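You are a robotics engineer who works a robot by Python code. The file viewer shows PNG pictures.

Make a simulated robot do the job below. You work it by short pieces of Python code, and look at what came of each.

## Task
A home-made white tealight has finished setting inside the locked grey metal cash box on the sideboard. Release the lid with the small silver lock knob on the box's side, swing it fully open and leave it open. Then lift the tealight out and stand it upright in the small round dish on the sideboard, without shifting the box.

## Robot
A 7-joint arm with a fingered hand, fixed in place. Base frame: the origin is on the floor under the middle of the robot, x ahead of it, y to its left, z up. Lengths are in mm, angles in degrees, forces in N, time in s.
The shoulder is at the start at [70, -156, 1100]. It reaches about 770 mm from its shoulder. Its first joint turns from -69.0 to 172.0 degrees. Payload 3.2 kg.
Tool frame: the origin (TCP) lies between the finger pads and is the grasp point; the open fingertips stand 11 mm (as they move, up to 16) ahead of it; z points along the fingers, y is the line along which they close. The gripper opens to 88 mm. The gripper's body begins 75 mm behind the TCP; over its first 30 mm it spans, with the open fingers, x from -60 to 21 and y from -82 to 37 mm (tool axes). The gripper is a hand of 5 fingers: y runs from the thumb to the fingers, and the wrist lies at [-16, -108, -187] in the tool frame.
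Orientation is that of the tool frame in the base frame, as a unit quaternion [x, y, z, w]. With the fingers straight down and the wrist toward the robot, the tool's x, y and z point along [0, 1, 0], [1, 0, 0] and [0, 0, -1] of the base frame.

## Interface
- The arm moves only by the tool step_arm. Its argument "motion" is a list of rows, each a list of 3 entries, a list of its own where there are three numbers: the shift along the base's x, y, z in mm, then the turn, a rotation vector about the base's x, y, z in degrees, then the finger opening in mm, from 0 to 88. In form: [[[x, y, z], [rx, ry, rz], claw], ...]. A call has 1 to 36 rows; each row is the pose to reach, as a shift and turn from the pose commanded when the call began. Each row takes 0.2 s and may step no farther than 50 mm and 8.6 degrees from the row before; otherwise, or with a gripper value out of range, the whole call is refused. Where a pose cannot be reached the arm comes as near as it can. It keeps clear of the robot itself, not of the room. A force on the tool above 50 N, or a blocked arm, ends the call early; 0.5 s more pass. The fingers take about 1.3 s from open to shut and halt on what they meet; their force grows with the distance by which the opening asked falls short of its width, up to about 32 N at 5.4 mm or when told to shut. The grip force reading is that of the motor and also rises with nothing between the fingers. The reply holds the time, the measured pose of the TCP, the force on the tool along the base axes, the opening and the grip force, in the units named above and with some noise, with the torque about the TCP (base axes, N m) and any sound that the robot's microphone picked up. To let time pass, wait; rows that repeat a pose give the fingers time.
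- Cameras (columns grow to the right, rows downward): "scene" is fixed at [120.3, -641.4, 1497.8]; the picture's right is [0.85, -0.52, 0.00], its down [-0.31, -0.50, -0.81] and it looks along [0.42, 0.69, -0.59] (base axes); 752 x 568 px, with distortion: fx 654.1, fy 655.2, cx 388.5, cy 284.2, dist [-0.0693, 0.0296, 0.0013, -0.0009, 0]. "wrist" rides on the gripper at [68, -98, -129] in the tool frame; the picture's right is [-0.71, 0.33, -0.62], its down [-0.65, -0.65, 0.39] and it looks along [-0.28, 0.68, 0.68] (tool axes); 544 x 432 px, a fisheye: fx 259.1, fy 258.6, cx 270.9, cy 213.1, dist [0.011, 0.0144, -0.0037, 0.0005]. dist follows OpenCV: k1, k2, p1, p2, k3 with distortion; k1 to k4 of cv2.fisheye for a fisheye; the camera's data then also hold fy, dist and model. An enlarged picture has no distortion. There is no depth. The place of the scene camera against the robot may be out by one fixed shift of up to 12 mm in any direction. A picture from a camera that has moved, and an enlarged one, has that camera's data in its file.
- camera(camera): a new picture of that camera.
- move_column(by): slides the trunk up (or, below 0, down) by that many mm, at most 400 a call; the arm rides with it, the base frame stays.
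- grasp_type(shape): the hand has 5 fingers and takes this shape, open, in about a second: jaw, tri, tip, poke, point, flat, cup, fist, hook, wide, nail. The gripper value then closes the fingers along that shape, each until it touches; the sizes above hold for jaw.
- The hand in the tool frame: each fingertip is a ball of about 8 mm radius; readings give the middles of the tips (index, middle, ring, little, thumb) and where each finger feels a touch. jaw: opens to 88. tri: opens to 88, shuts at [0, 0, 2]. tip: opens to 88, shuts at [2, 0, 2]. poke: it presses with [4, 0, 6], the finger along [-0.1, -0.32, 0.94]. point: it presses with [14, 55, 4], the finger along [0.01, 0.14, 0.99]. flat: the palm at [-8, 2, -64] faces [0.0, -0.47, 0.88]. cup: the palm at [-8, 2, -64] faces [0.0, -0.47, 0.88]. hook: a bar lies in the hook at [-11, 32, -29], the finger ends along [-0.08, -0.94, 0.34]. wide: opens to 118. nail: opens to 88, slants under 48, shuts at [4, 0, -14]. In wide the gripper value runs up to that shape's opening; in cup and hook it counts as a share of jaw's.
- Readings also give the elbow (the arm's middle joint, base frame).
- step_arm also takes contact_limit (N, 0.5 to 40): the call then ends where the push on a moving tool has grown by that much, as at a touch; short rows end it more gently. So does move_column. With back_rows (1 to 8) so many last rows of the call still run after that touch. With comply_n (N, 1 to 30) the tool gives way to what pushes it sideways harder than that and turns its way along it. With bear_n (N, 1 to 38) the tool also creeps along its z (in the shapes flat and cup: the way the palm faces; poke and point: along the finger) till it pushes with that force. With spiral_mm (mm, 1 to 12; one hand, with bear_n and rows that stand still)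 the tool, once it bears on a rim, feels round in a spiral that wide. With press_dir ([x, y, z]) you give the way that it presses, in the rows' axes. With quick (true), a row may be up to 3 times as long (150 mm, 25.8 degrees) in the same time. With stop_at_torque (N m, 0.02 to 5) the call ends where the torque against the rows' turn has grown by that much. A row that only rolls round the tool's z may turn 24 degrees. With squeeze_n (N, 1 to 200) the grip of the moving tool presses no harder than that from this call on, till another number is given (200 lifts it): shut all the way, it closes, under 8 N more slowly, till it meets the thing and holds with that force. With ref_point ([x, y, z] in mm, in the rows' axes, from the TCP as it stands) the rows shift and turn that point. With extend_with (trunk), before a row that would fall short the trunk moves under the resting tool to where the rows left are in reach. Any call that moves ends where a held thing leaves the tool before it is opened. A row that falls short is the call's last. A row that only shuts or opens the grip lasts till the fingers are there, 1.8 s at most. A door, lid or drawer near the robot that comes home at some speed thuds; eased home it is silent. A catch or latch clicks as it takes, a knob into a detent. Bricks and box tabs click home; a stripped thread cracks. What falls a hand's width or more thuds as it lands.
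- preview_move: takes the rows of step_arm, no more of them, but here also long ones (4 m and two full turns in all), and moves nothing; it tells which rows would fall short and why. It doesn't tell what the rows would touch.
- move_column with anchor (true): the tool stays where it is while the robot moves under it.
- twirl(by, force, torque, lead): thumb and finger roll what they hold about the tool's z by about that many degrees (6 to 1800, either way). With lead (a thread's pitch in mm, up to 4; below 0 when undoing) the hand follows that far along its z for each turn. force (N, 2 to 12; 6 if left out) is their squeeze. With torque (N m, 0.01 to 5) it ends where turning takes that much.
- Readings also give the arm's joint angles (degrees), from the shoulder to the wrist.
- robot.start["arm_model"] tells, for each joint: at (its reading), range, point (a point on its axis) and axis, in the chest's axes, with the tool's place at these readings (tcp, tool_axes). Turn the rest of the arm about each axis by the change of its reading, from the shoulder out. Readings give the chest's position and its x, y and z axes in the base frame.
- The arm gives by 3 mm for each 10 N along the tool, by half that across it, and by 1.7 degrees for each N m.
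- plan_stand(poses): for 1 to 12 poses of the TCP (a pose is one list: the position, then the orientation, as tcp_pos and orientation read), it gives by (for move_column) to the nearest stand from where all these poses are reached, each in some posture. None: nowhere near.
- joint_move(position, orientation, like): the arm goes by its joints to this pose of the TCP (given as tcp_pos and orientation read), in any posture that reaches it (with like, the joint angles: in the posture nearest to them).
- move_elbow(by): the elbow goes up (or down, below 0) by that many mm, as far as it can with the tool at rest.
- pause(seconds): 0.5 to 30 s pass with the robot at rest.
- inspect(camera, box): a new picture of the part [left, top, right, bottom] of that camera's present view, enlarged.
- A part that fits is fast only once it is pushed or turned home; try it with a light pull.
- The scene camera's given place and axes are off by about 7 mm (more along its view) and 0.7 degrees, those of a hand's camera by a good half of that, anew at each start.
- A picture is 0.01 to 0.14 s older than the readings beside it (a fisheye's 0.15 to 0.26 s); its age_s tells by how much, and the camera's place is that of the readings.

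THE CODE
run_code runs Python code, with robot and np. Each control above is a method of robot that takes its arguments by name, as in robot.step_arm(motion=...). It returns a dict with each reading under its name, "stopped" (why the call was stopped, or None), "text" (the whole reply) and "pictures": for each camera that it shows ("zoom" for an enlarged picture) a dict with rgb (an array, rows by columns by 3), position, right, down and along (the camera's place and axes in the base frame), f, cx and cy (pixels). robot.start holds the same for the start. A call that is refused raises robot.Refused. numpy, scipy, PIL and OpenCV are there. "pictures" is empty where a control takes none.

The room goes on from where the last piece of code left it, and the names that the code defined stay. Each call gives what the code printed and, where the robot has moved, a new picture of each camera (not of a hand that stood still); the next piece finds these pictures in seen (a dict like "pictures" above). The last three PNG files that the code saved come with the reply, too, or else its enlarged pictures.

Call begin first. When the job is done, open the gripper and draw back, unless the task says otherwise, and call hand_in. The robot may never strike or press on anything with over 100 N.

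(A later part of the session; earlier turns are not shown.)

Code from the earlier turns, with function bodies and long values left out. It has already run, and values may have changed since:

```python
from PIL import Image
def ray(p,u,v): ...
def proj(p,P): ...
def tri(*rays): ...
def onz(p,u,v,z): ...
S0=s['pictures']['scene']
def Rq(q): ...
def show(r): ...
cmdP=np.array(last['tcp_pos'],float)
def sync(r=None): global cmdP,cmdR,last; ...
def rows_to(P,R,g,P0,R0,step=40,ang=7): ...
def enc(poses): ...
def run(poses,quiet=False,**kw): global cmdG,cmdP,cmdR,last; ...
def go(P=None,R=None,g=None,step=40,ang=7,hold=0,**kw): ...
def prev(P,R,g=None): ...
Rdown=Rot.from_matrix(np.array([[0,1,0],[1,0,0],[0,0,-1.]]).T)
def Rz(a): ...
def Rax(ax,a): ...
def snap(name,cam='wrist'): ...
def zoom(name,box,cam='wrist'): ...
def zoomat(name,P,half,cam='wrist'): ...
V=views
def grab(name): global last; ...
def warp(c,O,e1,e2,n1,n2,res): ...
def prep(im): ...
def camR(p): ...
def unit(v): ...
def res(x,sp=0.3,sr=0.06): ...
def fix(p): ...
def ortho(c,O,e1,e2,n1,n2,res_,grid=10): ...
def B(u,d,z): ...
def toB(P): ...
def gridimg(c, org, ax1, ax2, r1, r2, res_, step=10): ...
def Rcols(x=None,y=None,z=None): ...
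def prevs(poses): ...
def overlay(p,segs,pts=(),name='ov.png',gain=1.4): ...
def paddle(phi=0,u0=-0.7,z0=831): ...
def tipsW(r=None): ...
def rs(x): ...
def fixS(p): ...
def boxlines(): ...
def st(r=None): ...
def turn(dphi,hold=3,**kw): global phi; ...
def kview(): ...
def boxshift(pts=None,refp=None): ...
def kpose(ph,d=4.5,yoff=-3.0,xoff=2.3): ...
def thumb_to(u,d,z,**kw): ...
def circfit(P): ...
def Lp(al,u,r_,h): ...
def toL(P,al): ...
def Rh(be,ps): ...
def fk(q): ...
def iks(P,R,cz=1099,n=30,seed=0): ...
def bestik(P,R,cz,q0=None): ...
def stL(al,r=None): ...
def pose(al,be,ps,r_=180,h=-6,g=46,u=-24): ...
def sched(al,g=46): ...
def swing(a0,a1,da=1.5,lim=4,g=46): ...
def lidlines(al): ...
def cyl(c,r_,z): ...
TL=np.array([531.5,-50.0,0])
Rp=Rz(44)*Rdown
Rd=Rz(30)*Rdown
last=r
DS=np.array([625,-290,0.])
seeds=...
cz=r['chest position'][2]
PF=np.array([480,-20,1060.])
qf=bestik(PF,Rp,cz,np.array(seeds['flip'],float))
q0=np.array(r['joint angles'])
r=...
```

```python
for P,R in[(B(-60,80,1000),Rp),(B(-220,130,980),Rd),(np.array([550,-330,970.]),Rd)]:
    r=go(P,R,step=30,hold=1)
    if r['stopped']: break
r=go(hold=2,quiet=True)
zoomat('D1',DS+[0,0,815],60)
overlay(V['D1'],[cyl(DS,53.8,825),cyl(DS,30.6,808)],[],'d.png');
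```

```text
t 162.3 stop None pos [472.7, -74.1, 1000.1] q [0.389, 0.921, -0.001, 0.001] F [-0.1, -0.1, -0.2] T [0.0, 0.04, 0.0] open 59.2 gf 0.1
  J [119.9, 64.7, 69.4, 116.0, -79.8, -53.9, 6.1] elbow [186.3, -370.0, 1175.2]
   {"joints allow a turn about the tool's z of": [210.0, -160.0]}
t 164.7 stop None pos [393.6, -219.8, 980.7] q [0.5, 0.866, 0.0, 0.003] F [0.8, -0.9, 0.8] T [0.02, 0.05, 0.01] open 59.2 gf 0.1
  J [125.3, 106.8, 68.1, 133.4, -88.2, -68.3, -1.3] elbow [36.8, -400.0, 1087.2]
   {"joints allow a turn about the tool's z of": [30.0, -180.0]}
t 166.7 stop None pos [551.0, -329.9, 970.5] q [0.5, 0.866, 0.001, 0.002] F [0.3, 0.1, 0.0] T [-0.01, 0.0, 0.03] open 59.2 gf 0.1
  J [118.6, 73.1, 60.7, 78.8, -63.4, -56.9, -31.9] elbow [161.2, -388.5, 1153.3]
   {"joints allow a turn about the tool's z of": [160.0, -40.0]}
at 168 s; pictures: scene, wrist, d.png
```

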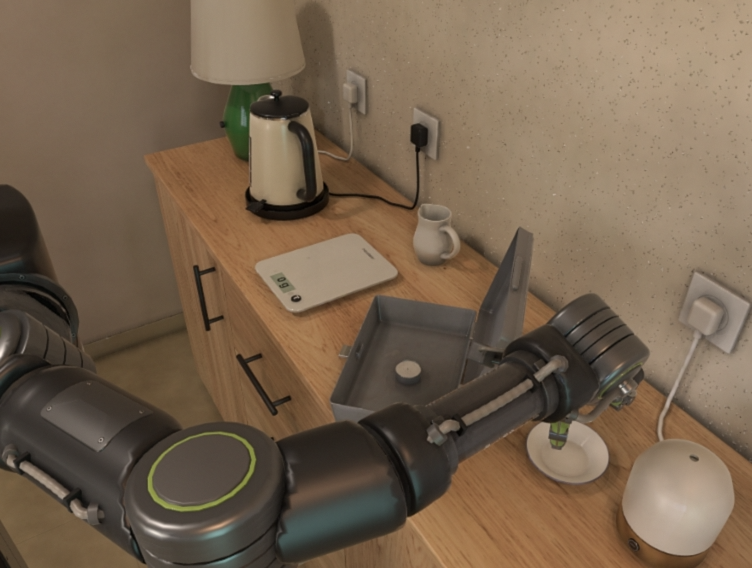

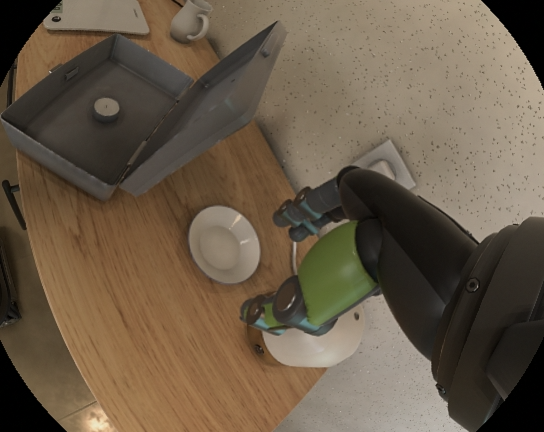

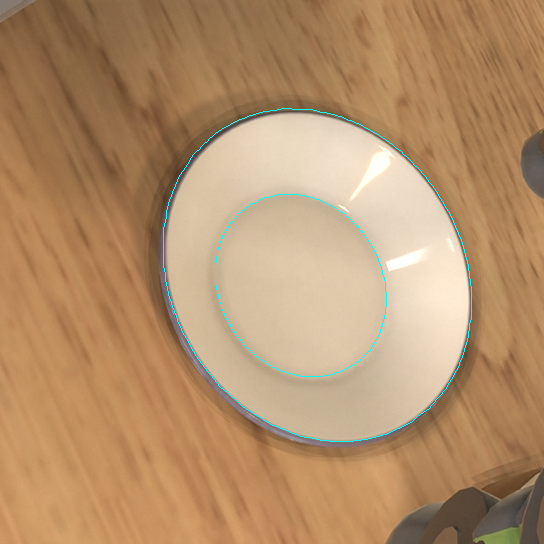

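```python
print('diffuser',tri(ray(fixS(S0),694,458),ray(fix(V['D1_full']),357,316)))
for P,R in[(B(-220,130,980),Rd),(B(-40,90,960),Rp),(TL+[0,0,890],Rp)]:
    r=go(P,R,step=30,hold=1)
    if r['stopped']: break
r=go(g=56,hold=3,quiet=True);print(r['opening'],r['fingertips'])
zoomat('T2',TL+[0,0,815],55)
overlay(V['T2'],[cyl(TL,19,821),cyl(TL,19,804)],tipsW()[[0,1,4]],'d.png');
```

```text
diffuser (array([ 650.914, -431.306,  937.41 ]), [0.5, 0.5])
t 170.2 stop None pos [394.5, -219.6, 977.9] q [0.5, 0.866, 0.001, 0.004] F [-0.8, -0.4, 0.0] T [0.01, -0.01, 0.0] open 59.2 gf 0.1
  J [128.4, 106.8, 65.0, 133.2, -89.0, -68.7, -1.3] elbow [42.2, -399.4, 1083.4]
   {"joints allow a turn about the tool's z of": [30.0, -180.0]}
t 172.2 stop None pos [494.8, -64.7, 960.5] q [0.393, 0.919, 0.0, 0.004] F [1.2, -0.8, 1.0] T [0.0, 0.01, -0.01] open 59.2 gf 0.0
  J [116.5, 60.0, 64.9, 112.3, -83.3, -46.6, 6.9] elbow [207.2, -357.3, 1173.7]
   {"joints allow a turn about the tool's z of": [180.0, -150.0]}
t 173.4 stop None pos [533.2, -48.7, 889.7] q [0.392, 0.92, 0.0, 0.003] F [1.1, 0.6, 1.1] T [-0.02, 0.01, 0.01] open 59.2 gf 0.1
  J [107.4, 49.0, 61.0, 100.4, -85.3, -35.8, 5.9] elbow [246.4, -329.5, 1163.3]
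   {"joints allow a turn about the tool's z of": [170.0, -90.0]}
54.1 [[8.3, 35.3, 1.5], [-9.8, 35.0, 3.5], [-27.7, -4.2, -46.7], [-41.5, -7.0, -53.1], [-0.2, -35.9, 2.3]]
at 174 s; pictures: scene, wrist, d.png
```

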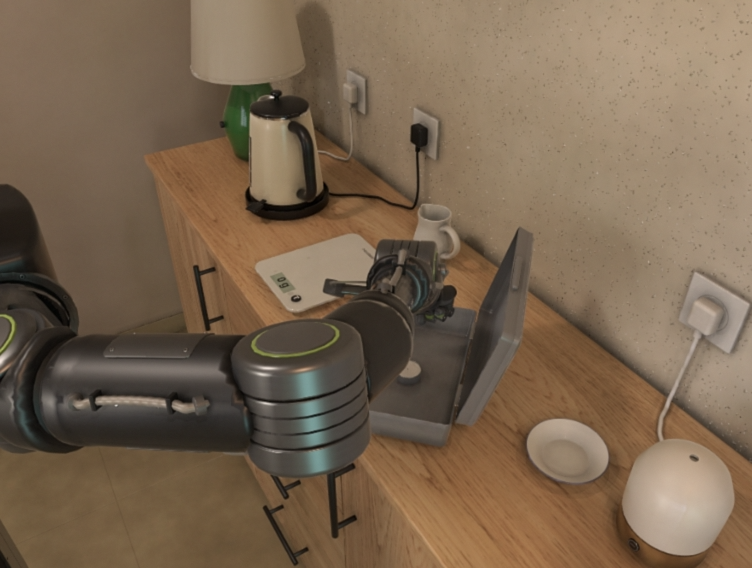

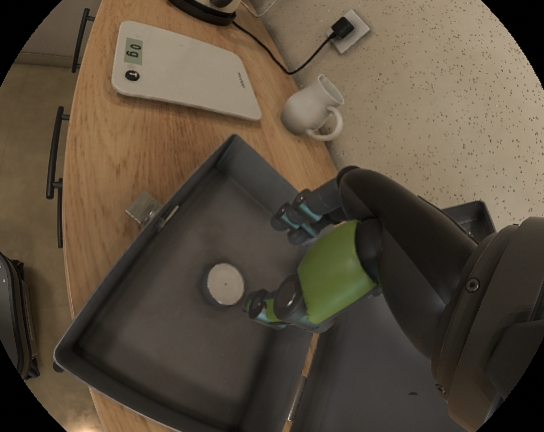

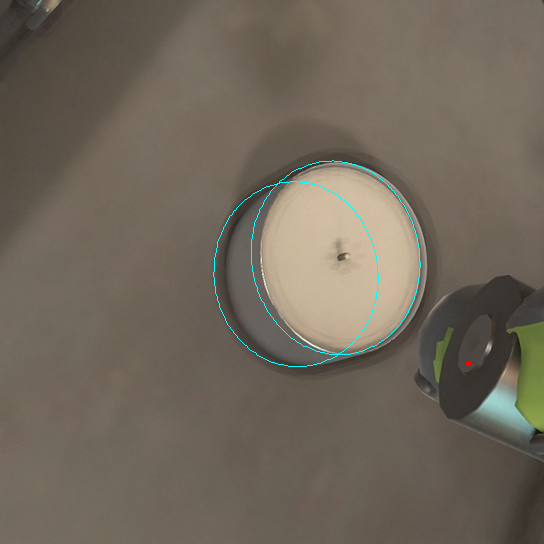

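```python
pw=fix(V['T2'])
rr=[(261,255),(282,187),(335,162),(392,185),(426,260),(402,335),(348,356),(290,325)]
for z in(819,821,823): print(z,circfit(np.array([onz(pw,*uv,z) for uv in rr])))
c=circfit(np.array([onz(pw,*uv,821) for uv in rr]))[0];TL=np.array([c[0],c[1],0])
yv=Rp.apply([0,1,0]);xv=Rp.apply([1,0,0])
G=TL-0.5*yv+0.4*xv
def settle(P,n=2,tol=0.7,**kw):
    for k in range(n):
        e=np.array(P)-np.array(last['tcp_pos'])
        if np.linalg.norm(e)<tol: break
        r=go(cmdP+0.8*e,hold=2,quiet=True,**kw)
        if r['stopped']: break
    return last
r=go(G+[0,0,840],Rp,step=12,hold=2,contact_limit=3)
settle(G+[0,0,840]);print(last['tcp_pos'],G)
r=go(cmdP+[0,0,819.3-last['tcp_pos'][2]],step=4,hold=3,contact_limit=2.5);print(r['fingertips'])
zoomat('T3',TL+[0,0,815],60)
overlay(V['T3'],[cyl(TL,19,821),cyl(TL,19,804)],tipsW()[[0,1,4]],'d.png');
```

```text
819 (array([534.473, -50.434]), np.float64(19.129299542367878), np.float64(0.3414095489935797))
821 (array([533.26 , -50.582]), np.float64(18.93765133154385), np.float64(0.3379891138085473))
823 (array([532.048, -50.731]), np.float64(18.746003120712565), np.float64(0.33456867862352097))
t 177.0 stop None pos [532.1, -50.1, 841.1] q [0.393, 0.92, 0.0, 0.003] F [0.0, -0.5, 0.3] T [0.01, 0.02, -0.02] open 54.3 gf 0.0
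  J [101.3, 47.2, 59.4, 97.9, -90.2, -30.1, 7.4] elbow [257.4, -321.4, 1142.9]
   {'mean force': [-0.08, 0.05, -0.03], "joints allow a turn about the tool's z of": [0.0, 0.0]}
[534.0, -50.8, 840.4] [532.623 -50.642   0.   ]
t 181.5 stop None pos [533.7, -51.1, 819.1] q [0.392, 0.92, 0.0, 0.003] F [-0.5, -0.7, -0.3] T [0.02, -0.03, 0.01] open 54.3 gf 0.0
  J [99.1, 45.8, 57.8, 96.0, -91.5, -27.0, 7.7] elbow [260.1, -313.4, 1134.1]
   {'mean force': [0.01, 0.21, 0.11], "joints allow a turn about the tool's z of": [0.0, 0.0]}
[[8.3, 35.3, 1.5], [-9.8, 35.0, 3.5], [-27.7, -4.2, -46.7], [-41.5, -7.0, -53.1], [-0.2, -35.9, 2.3]]
at 182 s; pictures: scene, wrist, d.png
```

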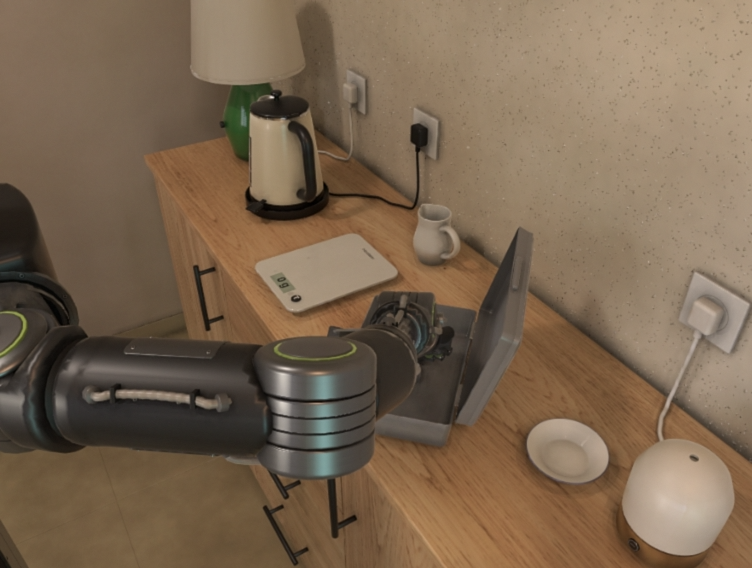

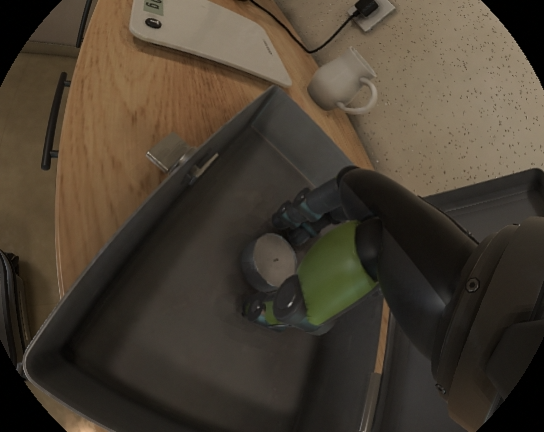

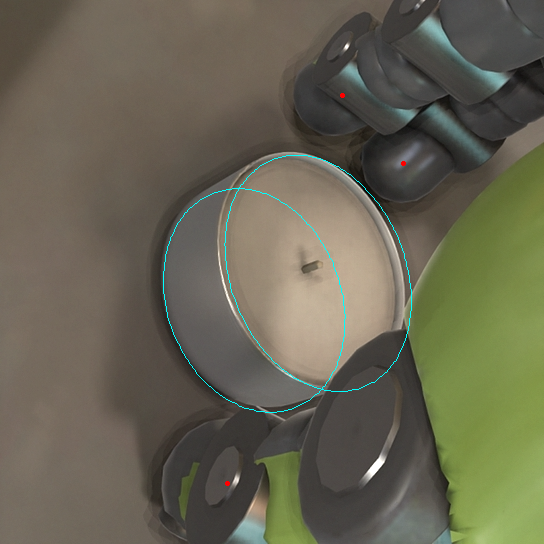

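```python
r=go(cmdP+[-1.0,0.5,-1.5],hold=3,contact_limit=2,quiet=True);print(r['tcp_pos'],r['mean force'],r['stopped'])
r=go(g=44,hold=2,quiet=True)
r=go(g=0,hold=8,squeeze_n=5);print(r['fingertips'])
Pg=np.array(r['tcp_pos']);zoomat('T4',TL+[0,0,815],60)
r=go(cmdP+[0,0,16],step=4,hold=3);print(r['fingertips'])
zoomat('T5',np.array(r['tcp_pos'])+[0,0,-3],60)
Image.fromarray(np.clip(np.hstack([V['T4']['rgb'],V['T5']['rgb']])*1.5,0,255).astype(np.uint8)).save('d.png')
```

```text
[532.4, -50.3, 817.7] [0.0, 0.14, -0.05] None
t 186.8 stop None pos [532.5, -50.4, 817.8] q [0.392, 0.92, 0.0, 0.003] F [0.0, 0.7, 0.5] T [0.0, 0.01, 0.01] open 31.3 gf 3.7
  J [99.0, 45.6, 57.7, 96.1, -91.8, -26.9, 8.1] elbow [261.3, -317.7, 1137.5]
   {'mean force': [-0.1, -0.14, 0.22], 'touch': [[8.3, 14.5, 0.7], [-6.7, 15.2, 2.8], None, None, [-1.3, -20.5, 2.4]], "joints allow a turn about the tool's z of": [0.0, 0.0]}
[[10.2, 21.4, 2.9], [-8.6, 20.1, 3.3], [-28.0, -4.0, -51.3], [-41.7, -7.0, -57.5], [0.4, -28.3, 1.5]]
t 188.3 stop None pos [532.4, -50.7, 832.1] q [0.393, 0.92, 0.0, 0.003] F [-0.3, 0.2, -0.3] T [-0.01, -0.03, 0.0] open 29.9 gf 3.5
  J [101.0, 46.6, 58.0, 97.4, -90.5, -28.5, 7.6] elbow [256.9, -319.2, 1142.8]
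   {'mean force': [0.02, 0.0, -0.31], 'touch': [[7.4, 14.4, 2.1], [-6.7, 14.7, 3.6], None, None, [1.0, -20.8, 3.3]], "joints allow a turn about the tool's z of": [0.0, 0.0]}
[[10.2, 21.4, 2.9], [-8.6, 20.1, 3.3], [-28.0, -3.9, -52.4], [-41.8, -5.5, -56.3], [0.9, -28.7, 2.6]]
at 188 s; pictures: scene, wrist, d.png
```

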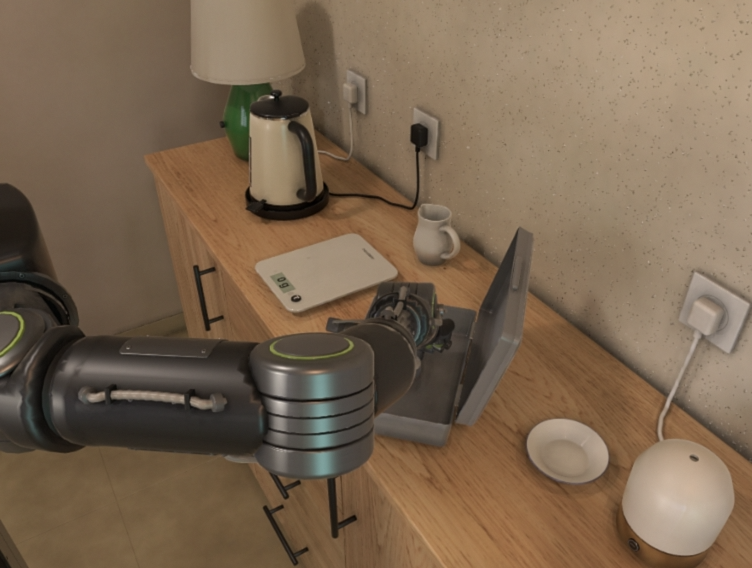

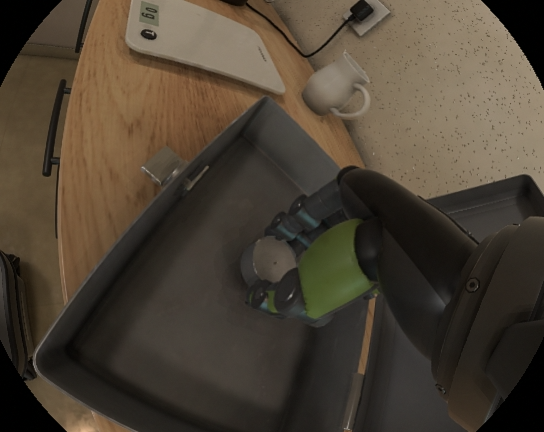

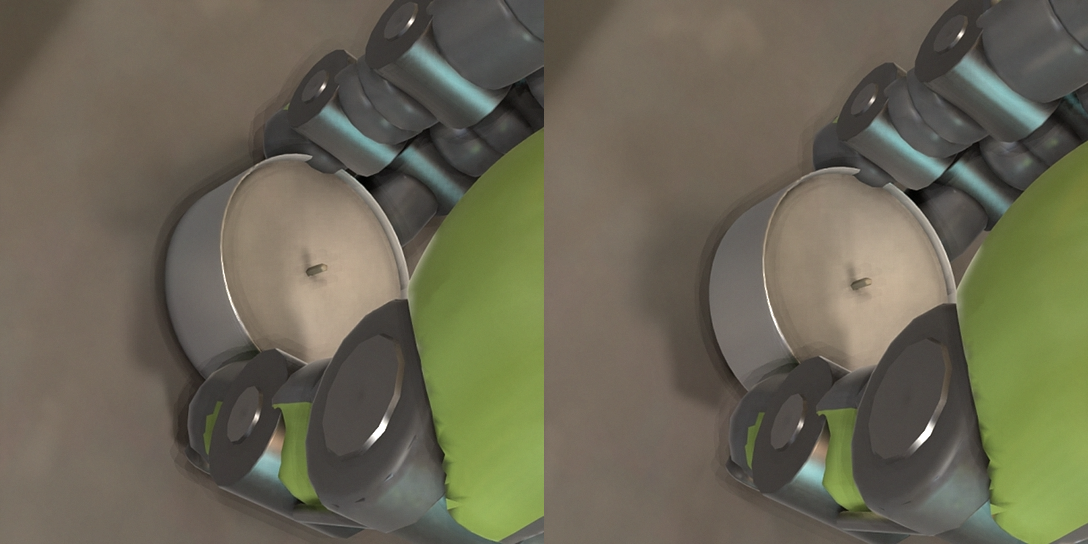

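```python
for P,R,stp in[(np.r_[cmdP[:2],920],Rp,12),(B(-215,125,930),Rd,20),(B(-205,265,920),Rd,20)]:
    r=go(P,R,step=stp,hold=1)
    if r['stopped']: break
if not r['stopped']:
    r=go(DS+Rd.apply([0,2.5,0])+[0,0,890],Rd,step=12,hold=3,contact_limit=4)
print(r['fingertips'])
zoomat('T6',np.array(r['tcp_pos'])+[0,0,-15],80)
Rm=Rq(r['orientation']);cT=np.array(r['tcp_pos'])+Rm.apply([0.5,-2.5,0])
overlay(V['T6'],[cyl(cT,19,cT[2]+2.3),cyl(cT,19,cT[2]-14),cyl(DS,53.8,825),cyl(DS,30.6,807.5)],[],'d.png');
```

```text
t 190.3 stop None pos [533.0, -49.7, 921.6] q [0.392, 0.92, 0.0, 0.003] F [0.5, -0.1, -0.5] T [0.01, 0.0, -0.01] open 29.0 gf 3.2
  J [110.5, 50.4, 63.0, 101.4, -82.5, -39.9, 4.7] elbow [239.2, -331.2, 1172.6]
   {'touch': [[8.0, 14.6, 1.9], [-6.5, 13.7, 4.1], None, None, [-0.1, -20.8, 3.7]], "joints allow a turn about the tool's z of": [170.0, -90.0]}
t 193.9 stop None pos [393.7, -213.8, 930.2] q [0.498, 0.867, 0.0, 0.001] F [0.1, 0.5, -0.6] T [0.0, -0.03, -0.01] open 30.6 gf 3.2
  J [122.6, 108.3, 60.5, 134.9, -95.0, -61.0, -1.6] elbow [31.6, -401.8, 1078.9]
   {'touch': [[7.4, 15.1, 1.0], [-6.5, 14.6, 4.7], None, None, [-0.5, -22.1, 1.7]], "joints allow a turn about the tool's z of": [20.0, -190.0]}
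t 196.3 stop None pos [498.2, -306.5, 921.6] q [0.503, 0.865, 0.0, 0.003] F [0.2, -0.7, -0.2] T [-0.02, -0.02, -0.02] open 31.6 gf 3.8
  J [122.5, 86.9, 54.7, 98.6, -75.1, -52.0, -23.7] elbow [111.4, -401.5, 1122.6]
   {'touch': [[6.7, 15.7, 1.8], [-7.4, 15.0, 2.6], None, None, [0.2, -21.2, 1.4]], "joints allow a turn about the tool's z of": [200.0, -90.0]}
t 203.1 stop None pos [627.4, -287.2, 890.8] q [0.503, 0.865, 0.0, 0.003] F [0.0, -0.1, -0.6] T [-0.03, -0.02, 0.02] open 31.0 gf 3.9
  J [102.1, 51.3, 59.0, 57.2, -48.4, -44.9, -40.2] elbow [244.1, -333.9, 1141.0]
   {'mean force': [0.18, 0.13, -0.06], 'touch': [[6.2, 15.6, 1.6], [-7.0, 15.1, 2.6], None, None, [0.3, -21.0, 1.5]], "joints allow a turn about the tool's z of": [120.0, -20.0]}
[[8.9, 20.6, 3.5], [-9.2, 20.8, 2.4], [-28.2, -2.4, -53.2], [-42.2, -6.1, -57.9], [0.2, -27.9, 2.5]]
at 203 s; pictures: scene, wrist, d.png
```

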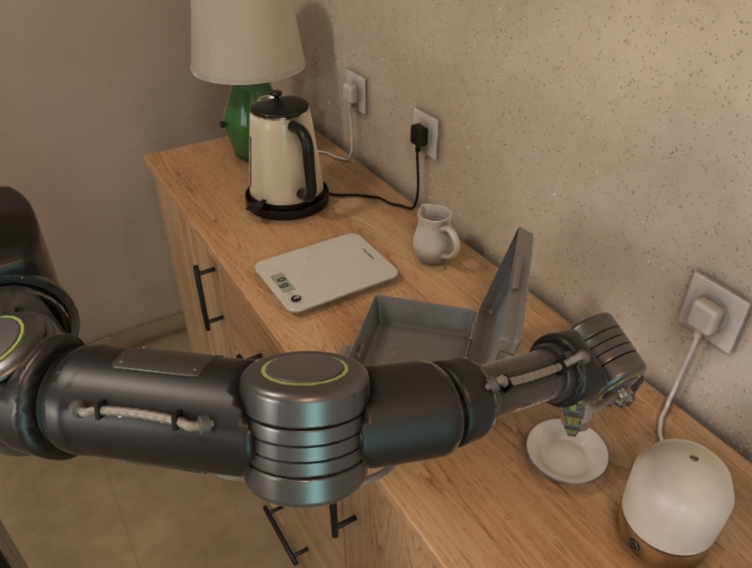

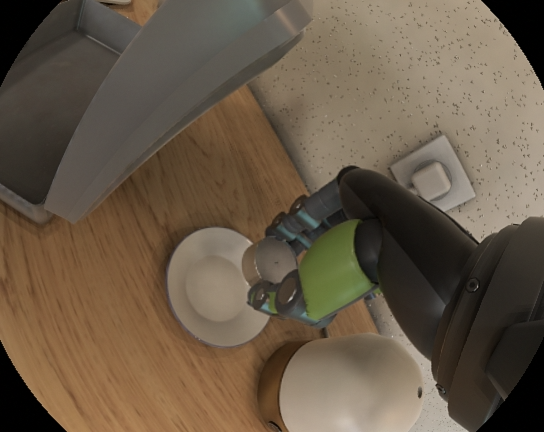

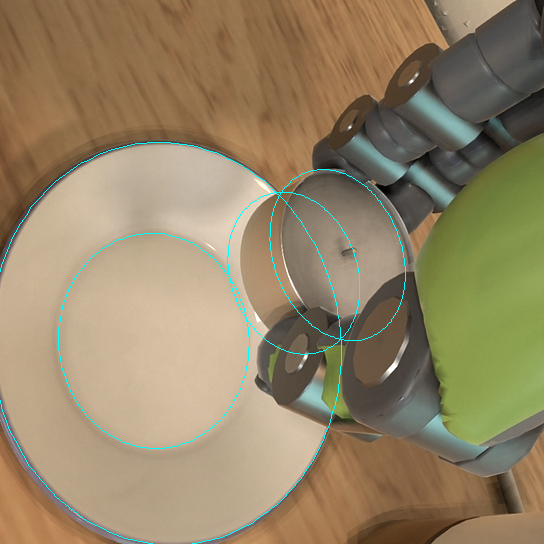

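```python
off=Rd.apply([-1.6,-2.2,0])
GP=DS-off
r=go(GP+[0,0,840],Rd,step=8,hold=2,contact_limit=3)
settle(GP+[0,0,840]);print(last['tcp_pos'],GP)
r=go(cmdP+[0,0,826-last['tcp_pos'][2]],step=3,hold=3,contact_limit=2);
for k in range(7):
    if r['stopped'] or r['mean force'][2]>0.8: break
    r=go(cmdP+[0,0,-1.2],hold=4,contact_limit=2,quiet=True);print(r['tcp_pos'],r['mean force'],r['stopped'],r.get('heard'))
zoomat('T7',DS+[0,0,815],85)
overlay(V['T7'],[cyl(DS,19,823.5),cyl(DS,19,807.5),cyl(DS,53.8,825)],[],'d.png');
```

```text
t 205.6 stop None pos [627.4, -287.2, 841.4] q [0.502, 0.865, -0.001, 0.003] F [0.3, 0.1, 0.7] T [-0.02, -0.03, -0.01] open 31.0 gf 3.8
  J [94.8, 49.3, 59.8, 54.0, -44.6, -40.2, -45.0] elbow [249.7, -327.7, 1119.7]
   {'mean force': [-0.09, 0.35, -0.48], 'touch': [[7.0, 16.3, 1.3], [-7.8, 15.4, 3.4], None, None, [-0.7, -21.0, 2.3]], "joints allow a turn about the tool's z of": [20.0, -10.0]}
[625.4, -288.3, 840.4] [ 626.105 -287.514    0.   ]
t 208.8 stop None pos [625.6, -288.0, 824.7] q [0.502, 0.865, -0.001, 0.004] F [0.0, 0.0, -0.4] T [0.0, 0.0, 0.01] open 31.5 gf 3.2
  J [92.5, 49.1, 60.2, 53.3, -43.3, -38.8, -46.8] elbow [251.1, -327.4, 1111.5]
   {'mean force': [0.06, -0.24, -0.38], 'touch': [[6.8, 15.0, 1.2], [-6.9, 15.0, 2.2], None, None, [0.7, -20.9, 3.1]], "joints allow a turn about the tool's z of": [20.0, -10.0]}
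[625.6, -288.0, 824.7] [-0.01, -0.13, -0.08] None None
[625.9, -289.0, 823.5] [-0.08, 0.05, -0.15] None None
[625.3, -288.7, 821.5] [-0.54, 0.26, 1.66] None None
at 212 s; pictures: scene, wrist, d.png
```

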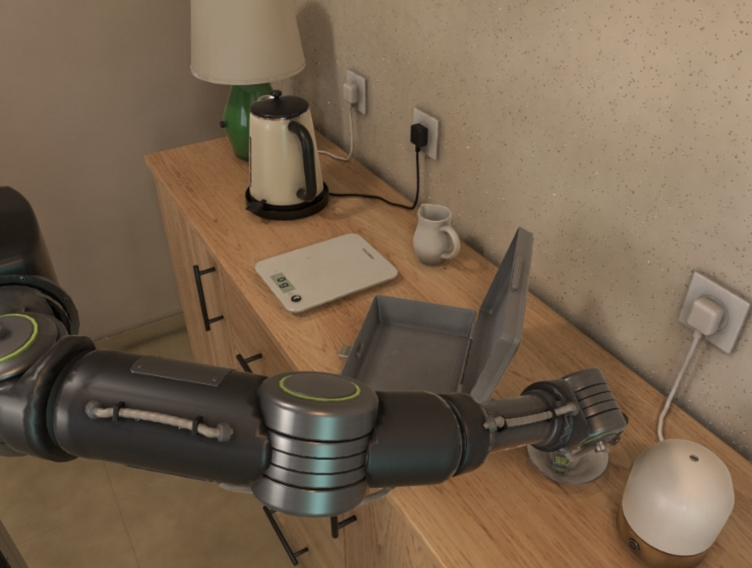

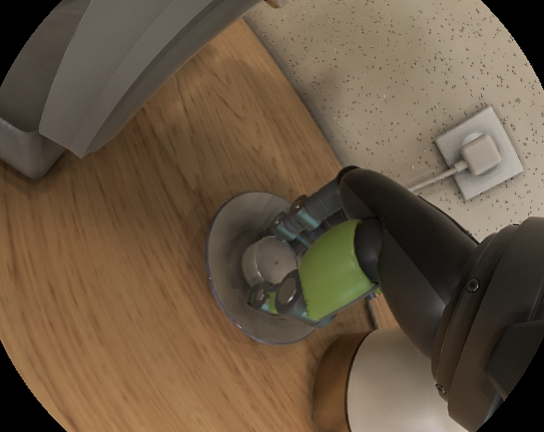

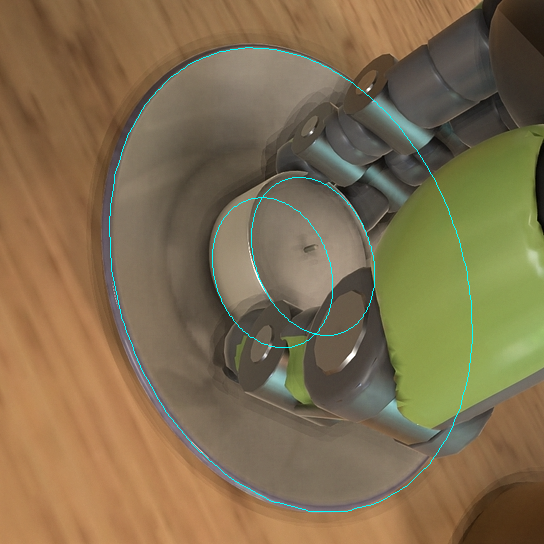

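```python
yv=Rd.apply([0,1,0])
r=go(g=41,hold=4);print(r['fingertips'])
r=go(cmdP-2.0*yv+[0,0,3],g=44,hold=3);print(r['fingertips'])
r=go(cmdP+[0,0,14],g=47,step=3,hold=1)
r=go(cmdP+[0,0,55],g=56,step=12,hold=2)
zoomat('T8',DS+[0,0,815],70)
overlay(V['T8'],[cyl(DS,19,823.5),cyl(DS,53.8,825)],[],'d.png');
```

```text
t 214.4 stop None pos [625.2, -288.9, 821.2] q [0.502, 0.865, -0.001, 0.004] F [-1.3, -0.9, 0.8] T [-0.02, -0.01, 0.03] open 39.8 gf 0.2
  J [91.8, 48.9, 60.4, 52.8, -42.9, -38.5, -47.4] elbow [252.9, -322.6, 1110.2]
   {'mean force': [-0.09, 0.15, 0.59], 'touch': [None, [-13.0, 33.2, 9.3], None, None, None], "joints allow a turn about the tool's z of": [10.0, -10.0]}
[[8.5, 26.8, 2.9], [-9.3, 28.2, 3.3], [-27.5, -2.6, -50.7], [-41.7, -5.9, -55.9], [0.6, -29.6, 2.3]]
t 215.3 stop None pos [623.7, -287.8, 824.5] q [0.502, 0.865, -0.001, 0.003] F [-0.1, -0.3, 0.5] T [-0.02, -0.02, 0.01] open 43.8 gf 0.0
  J [92.6, 49.5, 60.0, 53.7, -43.3, -38.7, -46.9] elbow [247.3, -326.9, 1111.8]
   {'mean force': [0.25, -0.09, -0.27], "joints allow a turn about the tool's z of": [10.0, -10.0]}
[[8.5, 28.6, 2.6], [-10.0, 30.5, 3.2], [-27.8, -3.9, -47.6], [-41.6, -7.1, -52.9], [0.5, -30.8, 2.6]]
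t 217.0 stop None pos [624.2, -289.4, 838.3] q [0.502, 0.865, -0.001, 0.003] F [0.2, 0.2, -0.5] T [0.03, -0.03, 0.02] open 46.3 gf 0.0
  J [96.9, 50.5, 58.0, 55.9, -44.3, -40.2, -44.5] elbow [248.3, -330.3, 1115.9]
   {"joints allow a turn about the tool's z of": [20.0, -20.0]}
t 218.6 stop None pos [621.9, -290.4, 893.0] q [0.502, 0.865, -0.001, 0.003] F [1.3, 0.2, 0.3] T [0.01, -0.02, 0.0] open 52.5 gf 0.1
  J [106.3, 52.5, 55.1, 60.0, -47.2, -44.9, -39.5] elbow [235.4, -339.4, 1140.8]
   {'mean force': [0.16, -0.05, 0.19], "joints allow a turn about the tool's z of": [120.0, -20.0]}
at 219 s; pictures: scene, wrist, d.png
```

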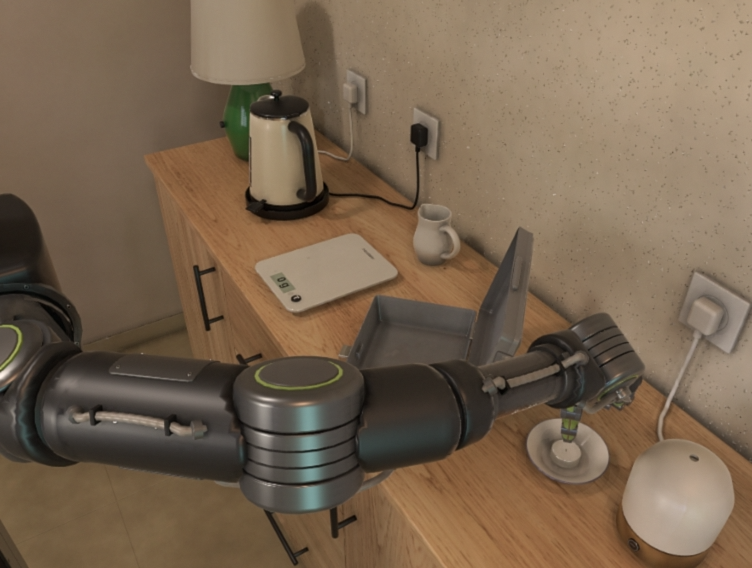

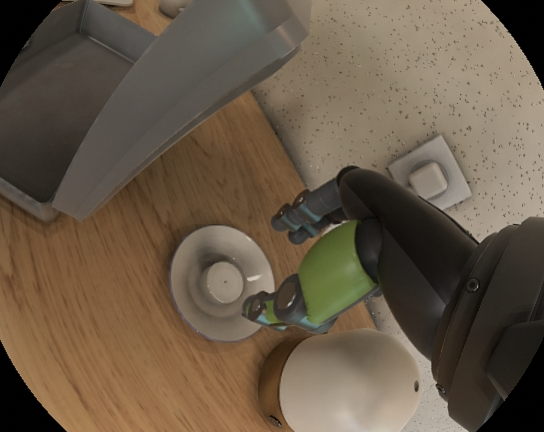

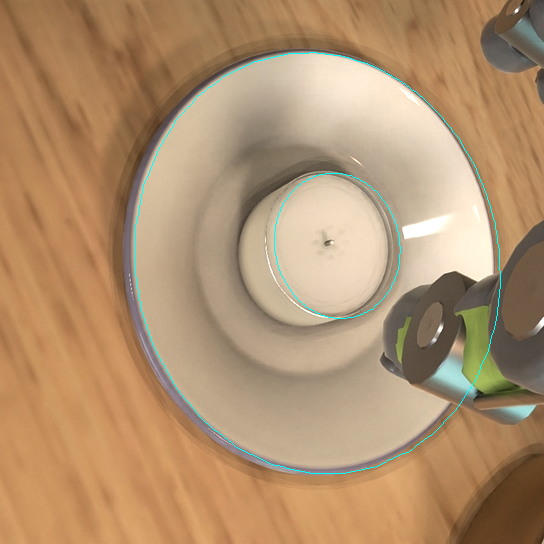

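```python
for P,R in[(B(-205,265,950),Rd),(np.array([470,-300,1100.]),Rd),(np.array([440,-200,1200.]),Rd)]:
    prev(P,R)
    r=go(P,R,step=25,hold=1)
    if r['stopped']: break
r=go(g=88,hold=2,quiet=True)
r=robot.pause(seconds=3);last=r
boxshift([(160,398,856),(485,520,803),(182,465,803)])
pz=zoom('end',[310,200,630,500],'scene')
overlay(pz,lidlines(105),[],'end.png',1.15)
Image.fromarray(zoom('dish_end',[510,395,630,505],'scene')['rgb']).save('dish.png')
```

```text
every row is in reach
fingertips at the last pose, as now bent (base frame): [[523.0, -283.0, 948.0], [535.0, -298.0, 948.0], [509.0, -333.0, 998.0], [513.0, -347.0, 1004.0], [467.0, -325.0, 949.0]]
t 220.4 stop None pos [498.7, -306.5, 952.2] q [0.502, 0.865, -0.001, 0.004] F [0.5, 0.0, 0.0] T [0.0, 0.01, -0.01] open 52.7 gf 0.0
  J [137.4, 86.6, 46.0, 98.7, -74.3, -57.6, -22.1] elbow [108.5, -403.9, 1123.5]
   {"joints allow a turn about the tool's z of": [200.0, -90.0]}
every row is in reach
fingertips at the last pose, as now bent (base frame): [[495.0, -275.0, 1098.0], [507.0, -290.0, 1098.0], [481.0, -325.0, 1148.0], [485.0, -339.0, 1154.0], [440.0, -317.0, 1099.0]]
t 223.1 stop None pos [470.5, -300.7, 1100.6] q [0.502, 0.865, -0.001, 0.004] F [0.0, 0.5, 0.4] T [-0.01, 0.01, 0.0] open 52.7 gf 0.1
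  J [150.6, 81.7, 56.0, 94.9, -69.8, -79.4, -15.5] elbow [111.6, -397.5, 1154.3]
   {"joints allow a turn about the tool's z of": [180.0, -70.0]}
every row is in reach
fingertips at the last pose, as now bent (base frame): [[465.0, -175.0, 1198.0], [477.0, -190.0, 1198.0], [451.0, -225.0, 1248.0], [455.0, -239.0, 1254.0], [410.0, -217.0, 1199.0]]
t 224.9 stop None pos [438.6, -198.7, 1200.4] q [0.502, 0.865, -0.001, 0.004] F [0.8, 0.5, -0.3] T [0.01, 0.03, 0.02] open 52.7 gf 0.1
  J [152.8, 68.2, 68.0, 97.1, -63.8, -86.2, 2.6] elbow [134.2, -375.5, 1214.0]
   {"joints allow a turn about the tool's z of": [150.0, -70.0]}
[-127.7   29.1  856. ] [-7.7  8.5] 0.37
[-115.1  177.2  803. ] [ 1.  -0.6] 0.99
[-118.3   34.4  803. ] [ 2.9 -0.9] 0.96
at 229 s; pictures: scene, wrist, end.png, dish.png
```

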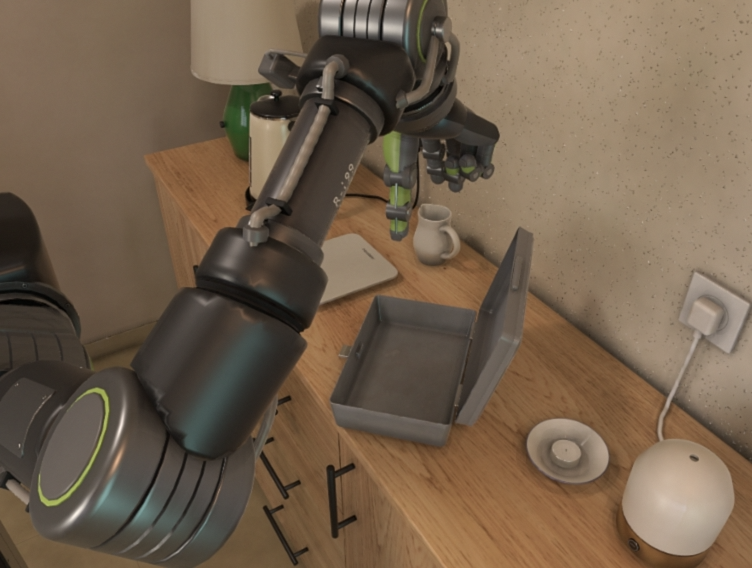

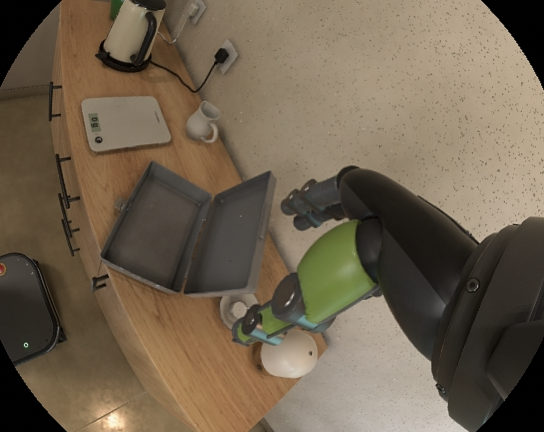

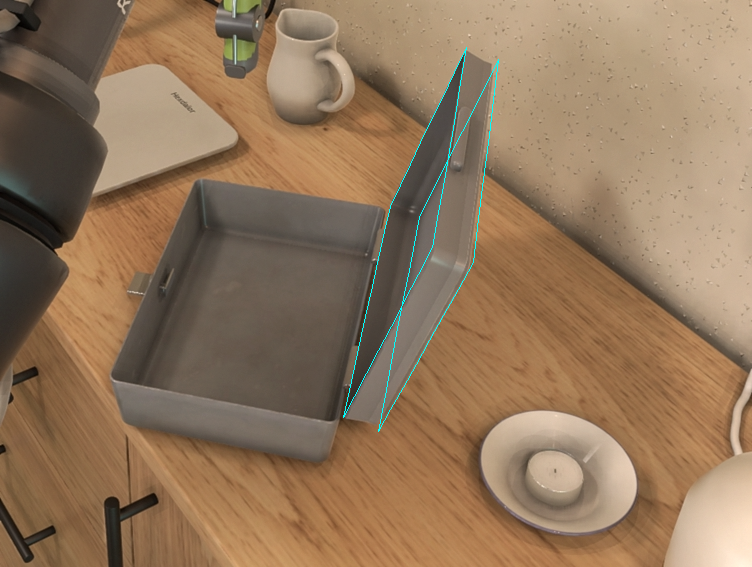

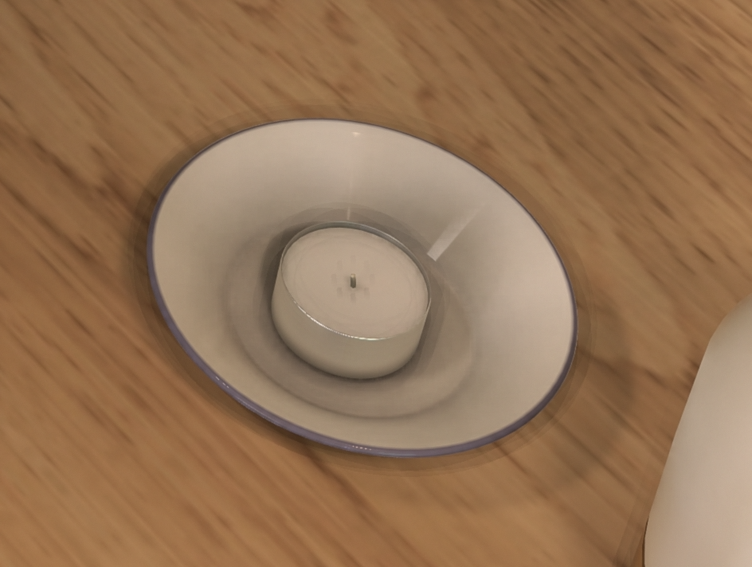

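Request:
hand_in()

```text
Handed in.
```

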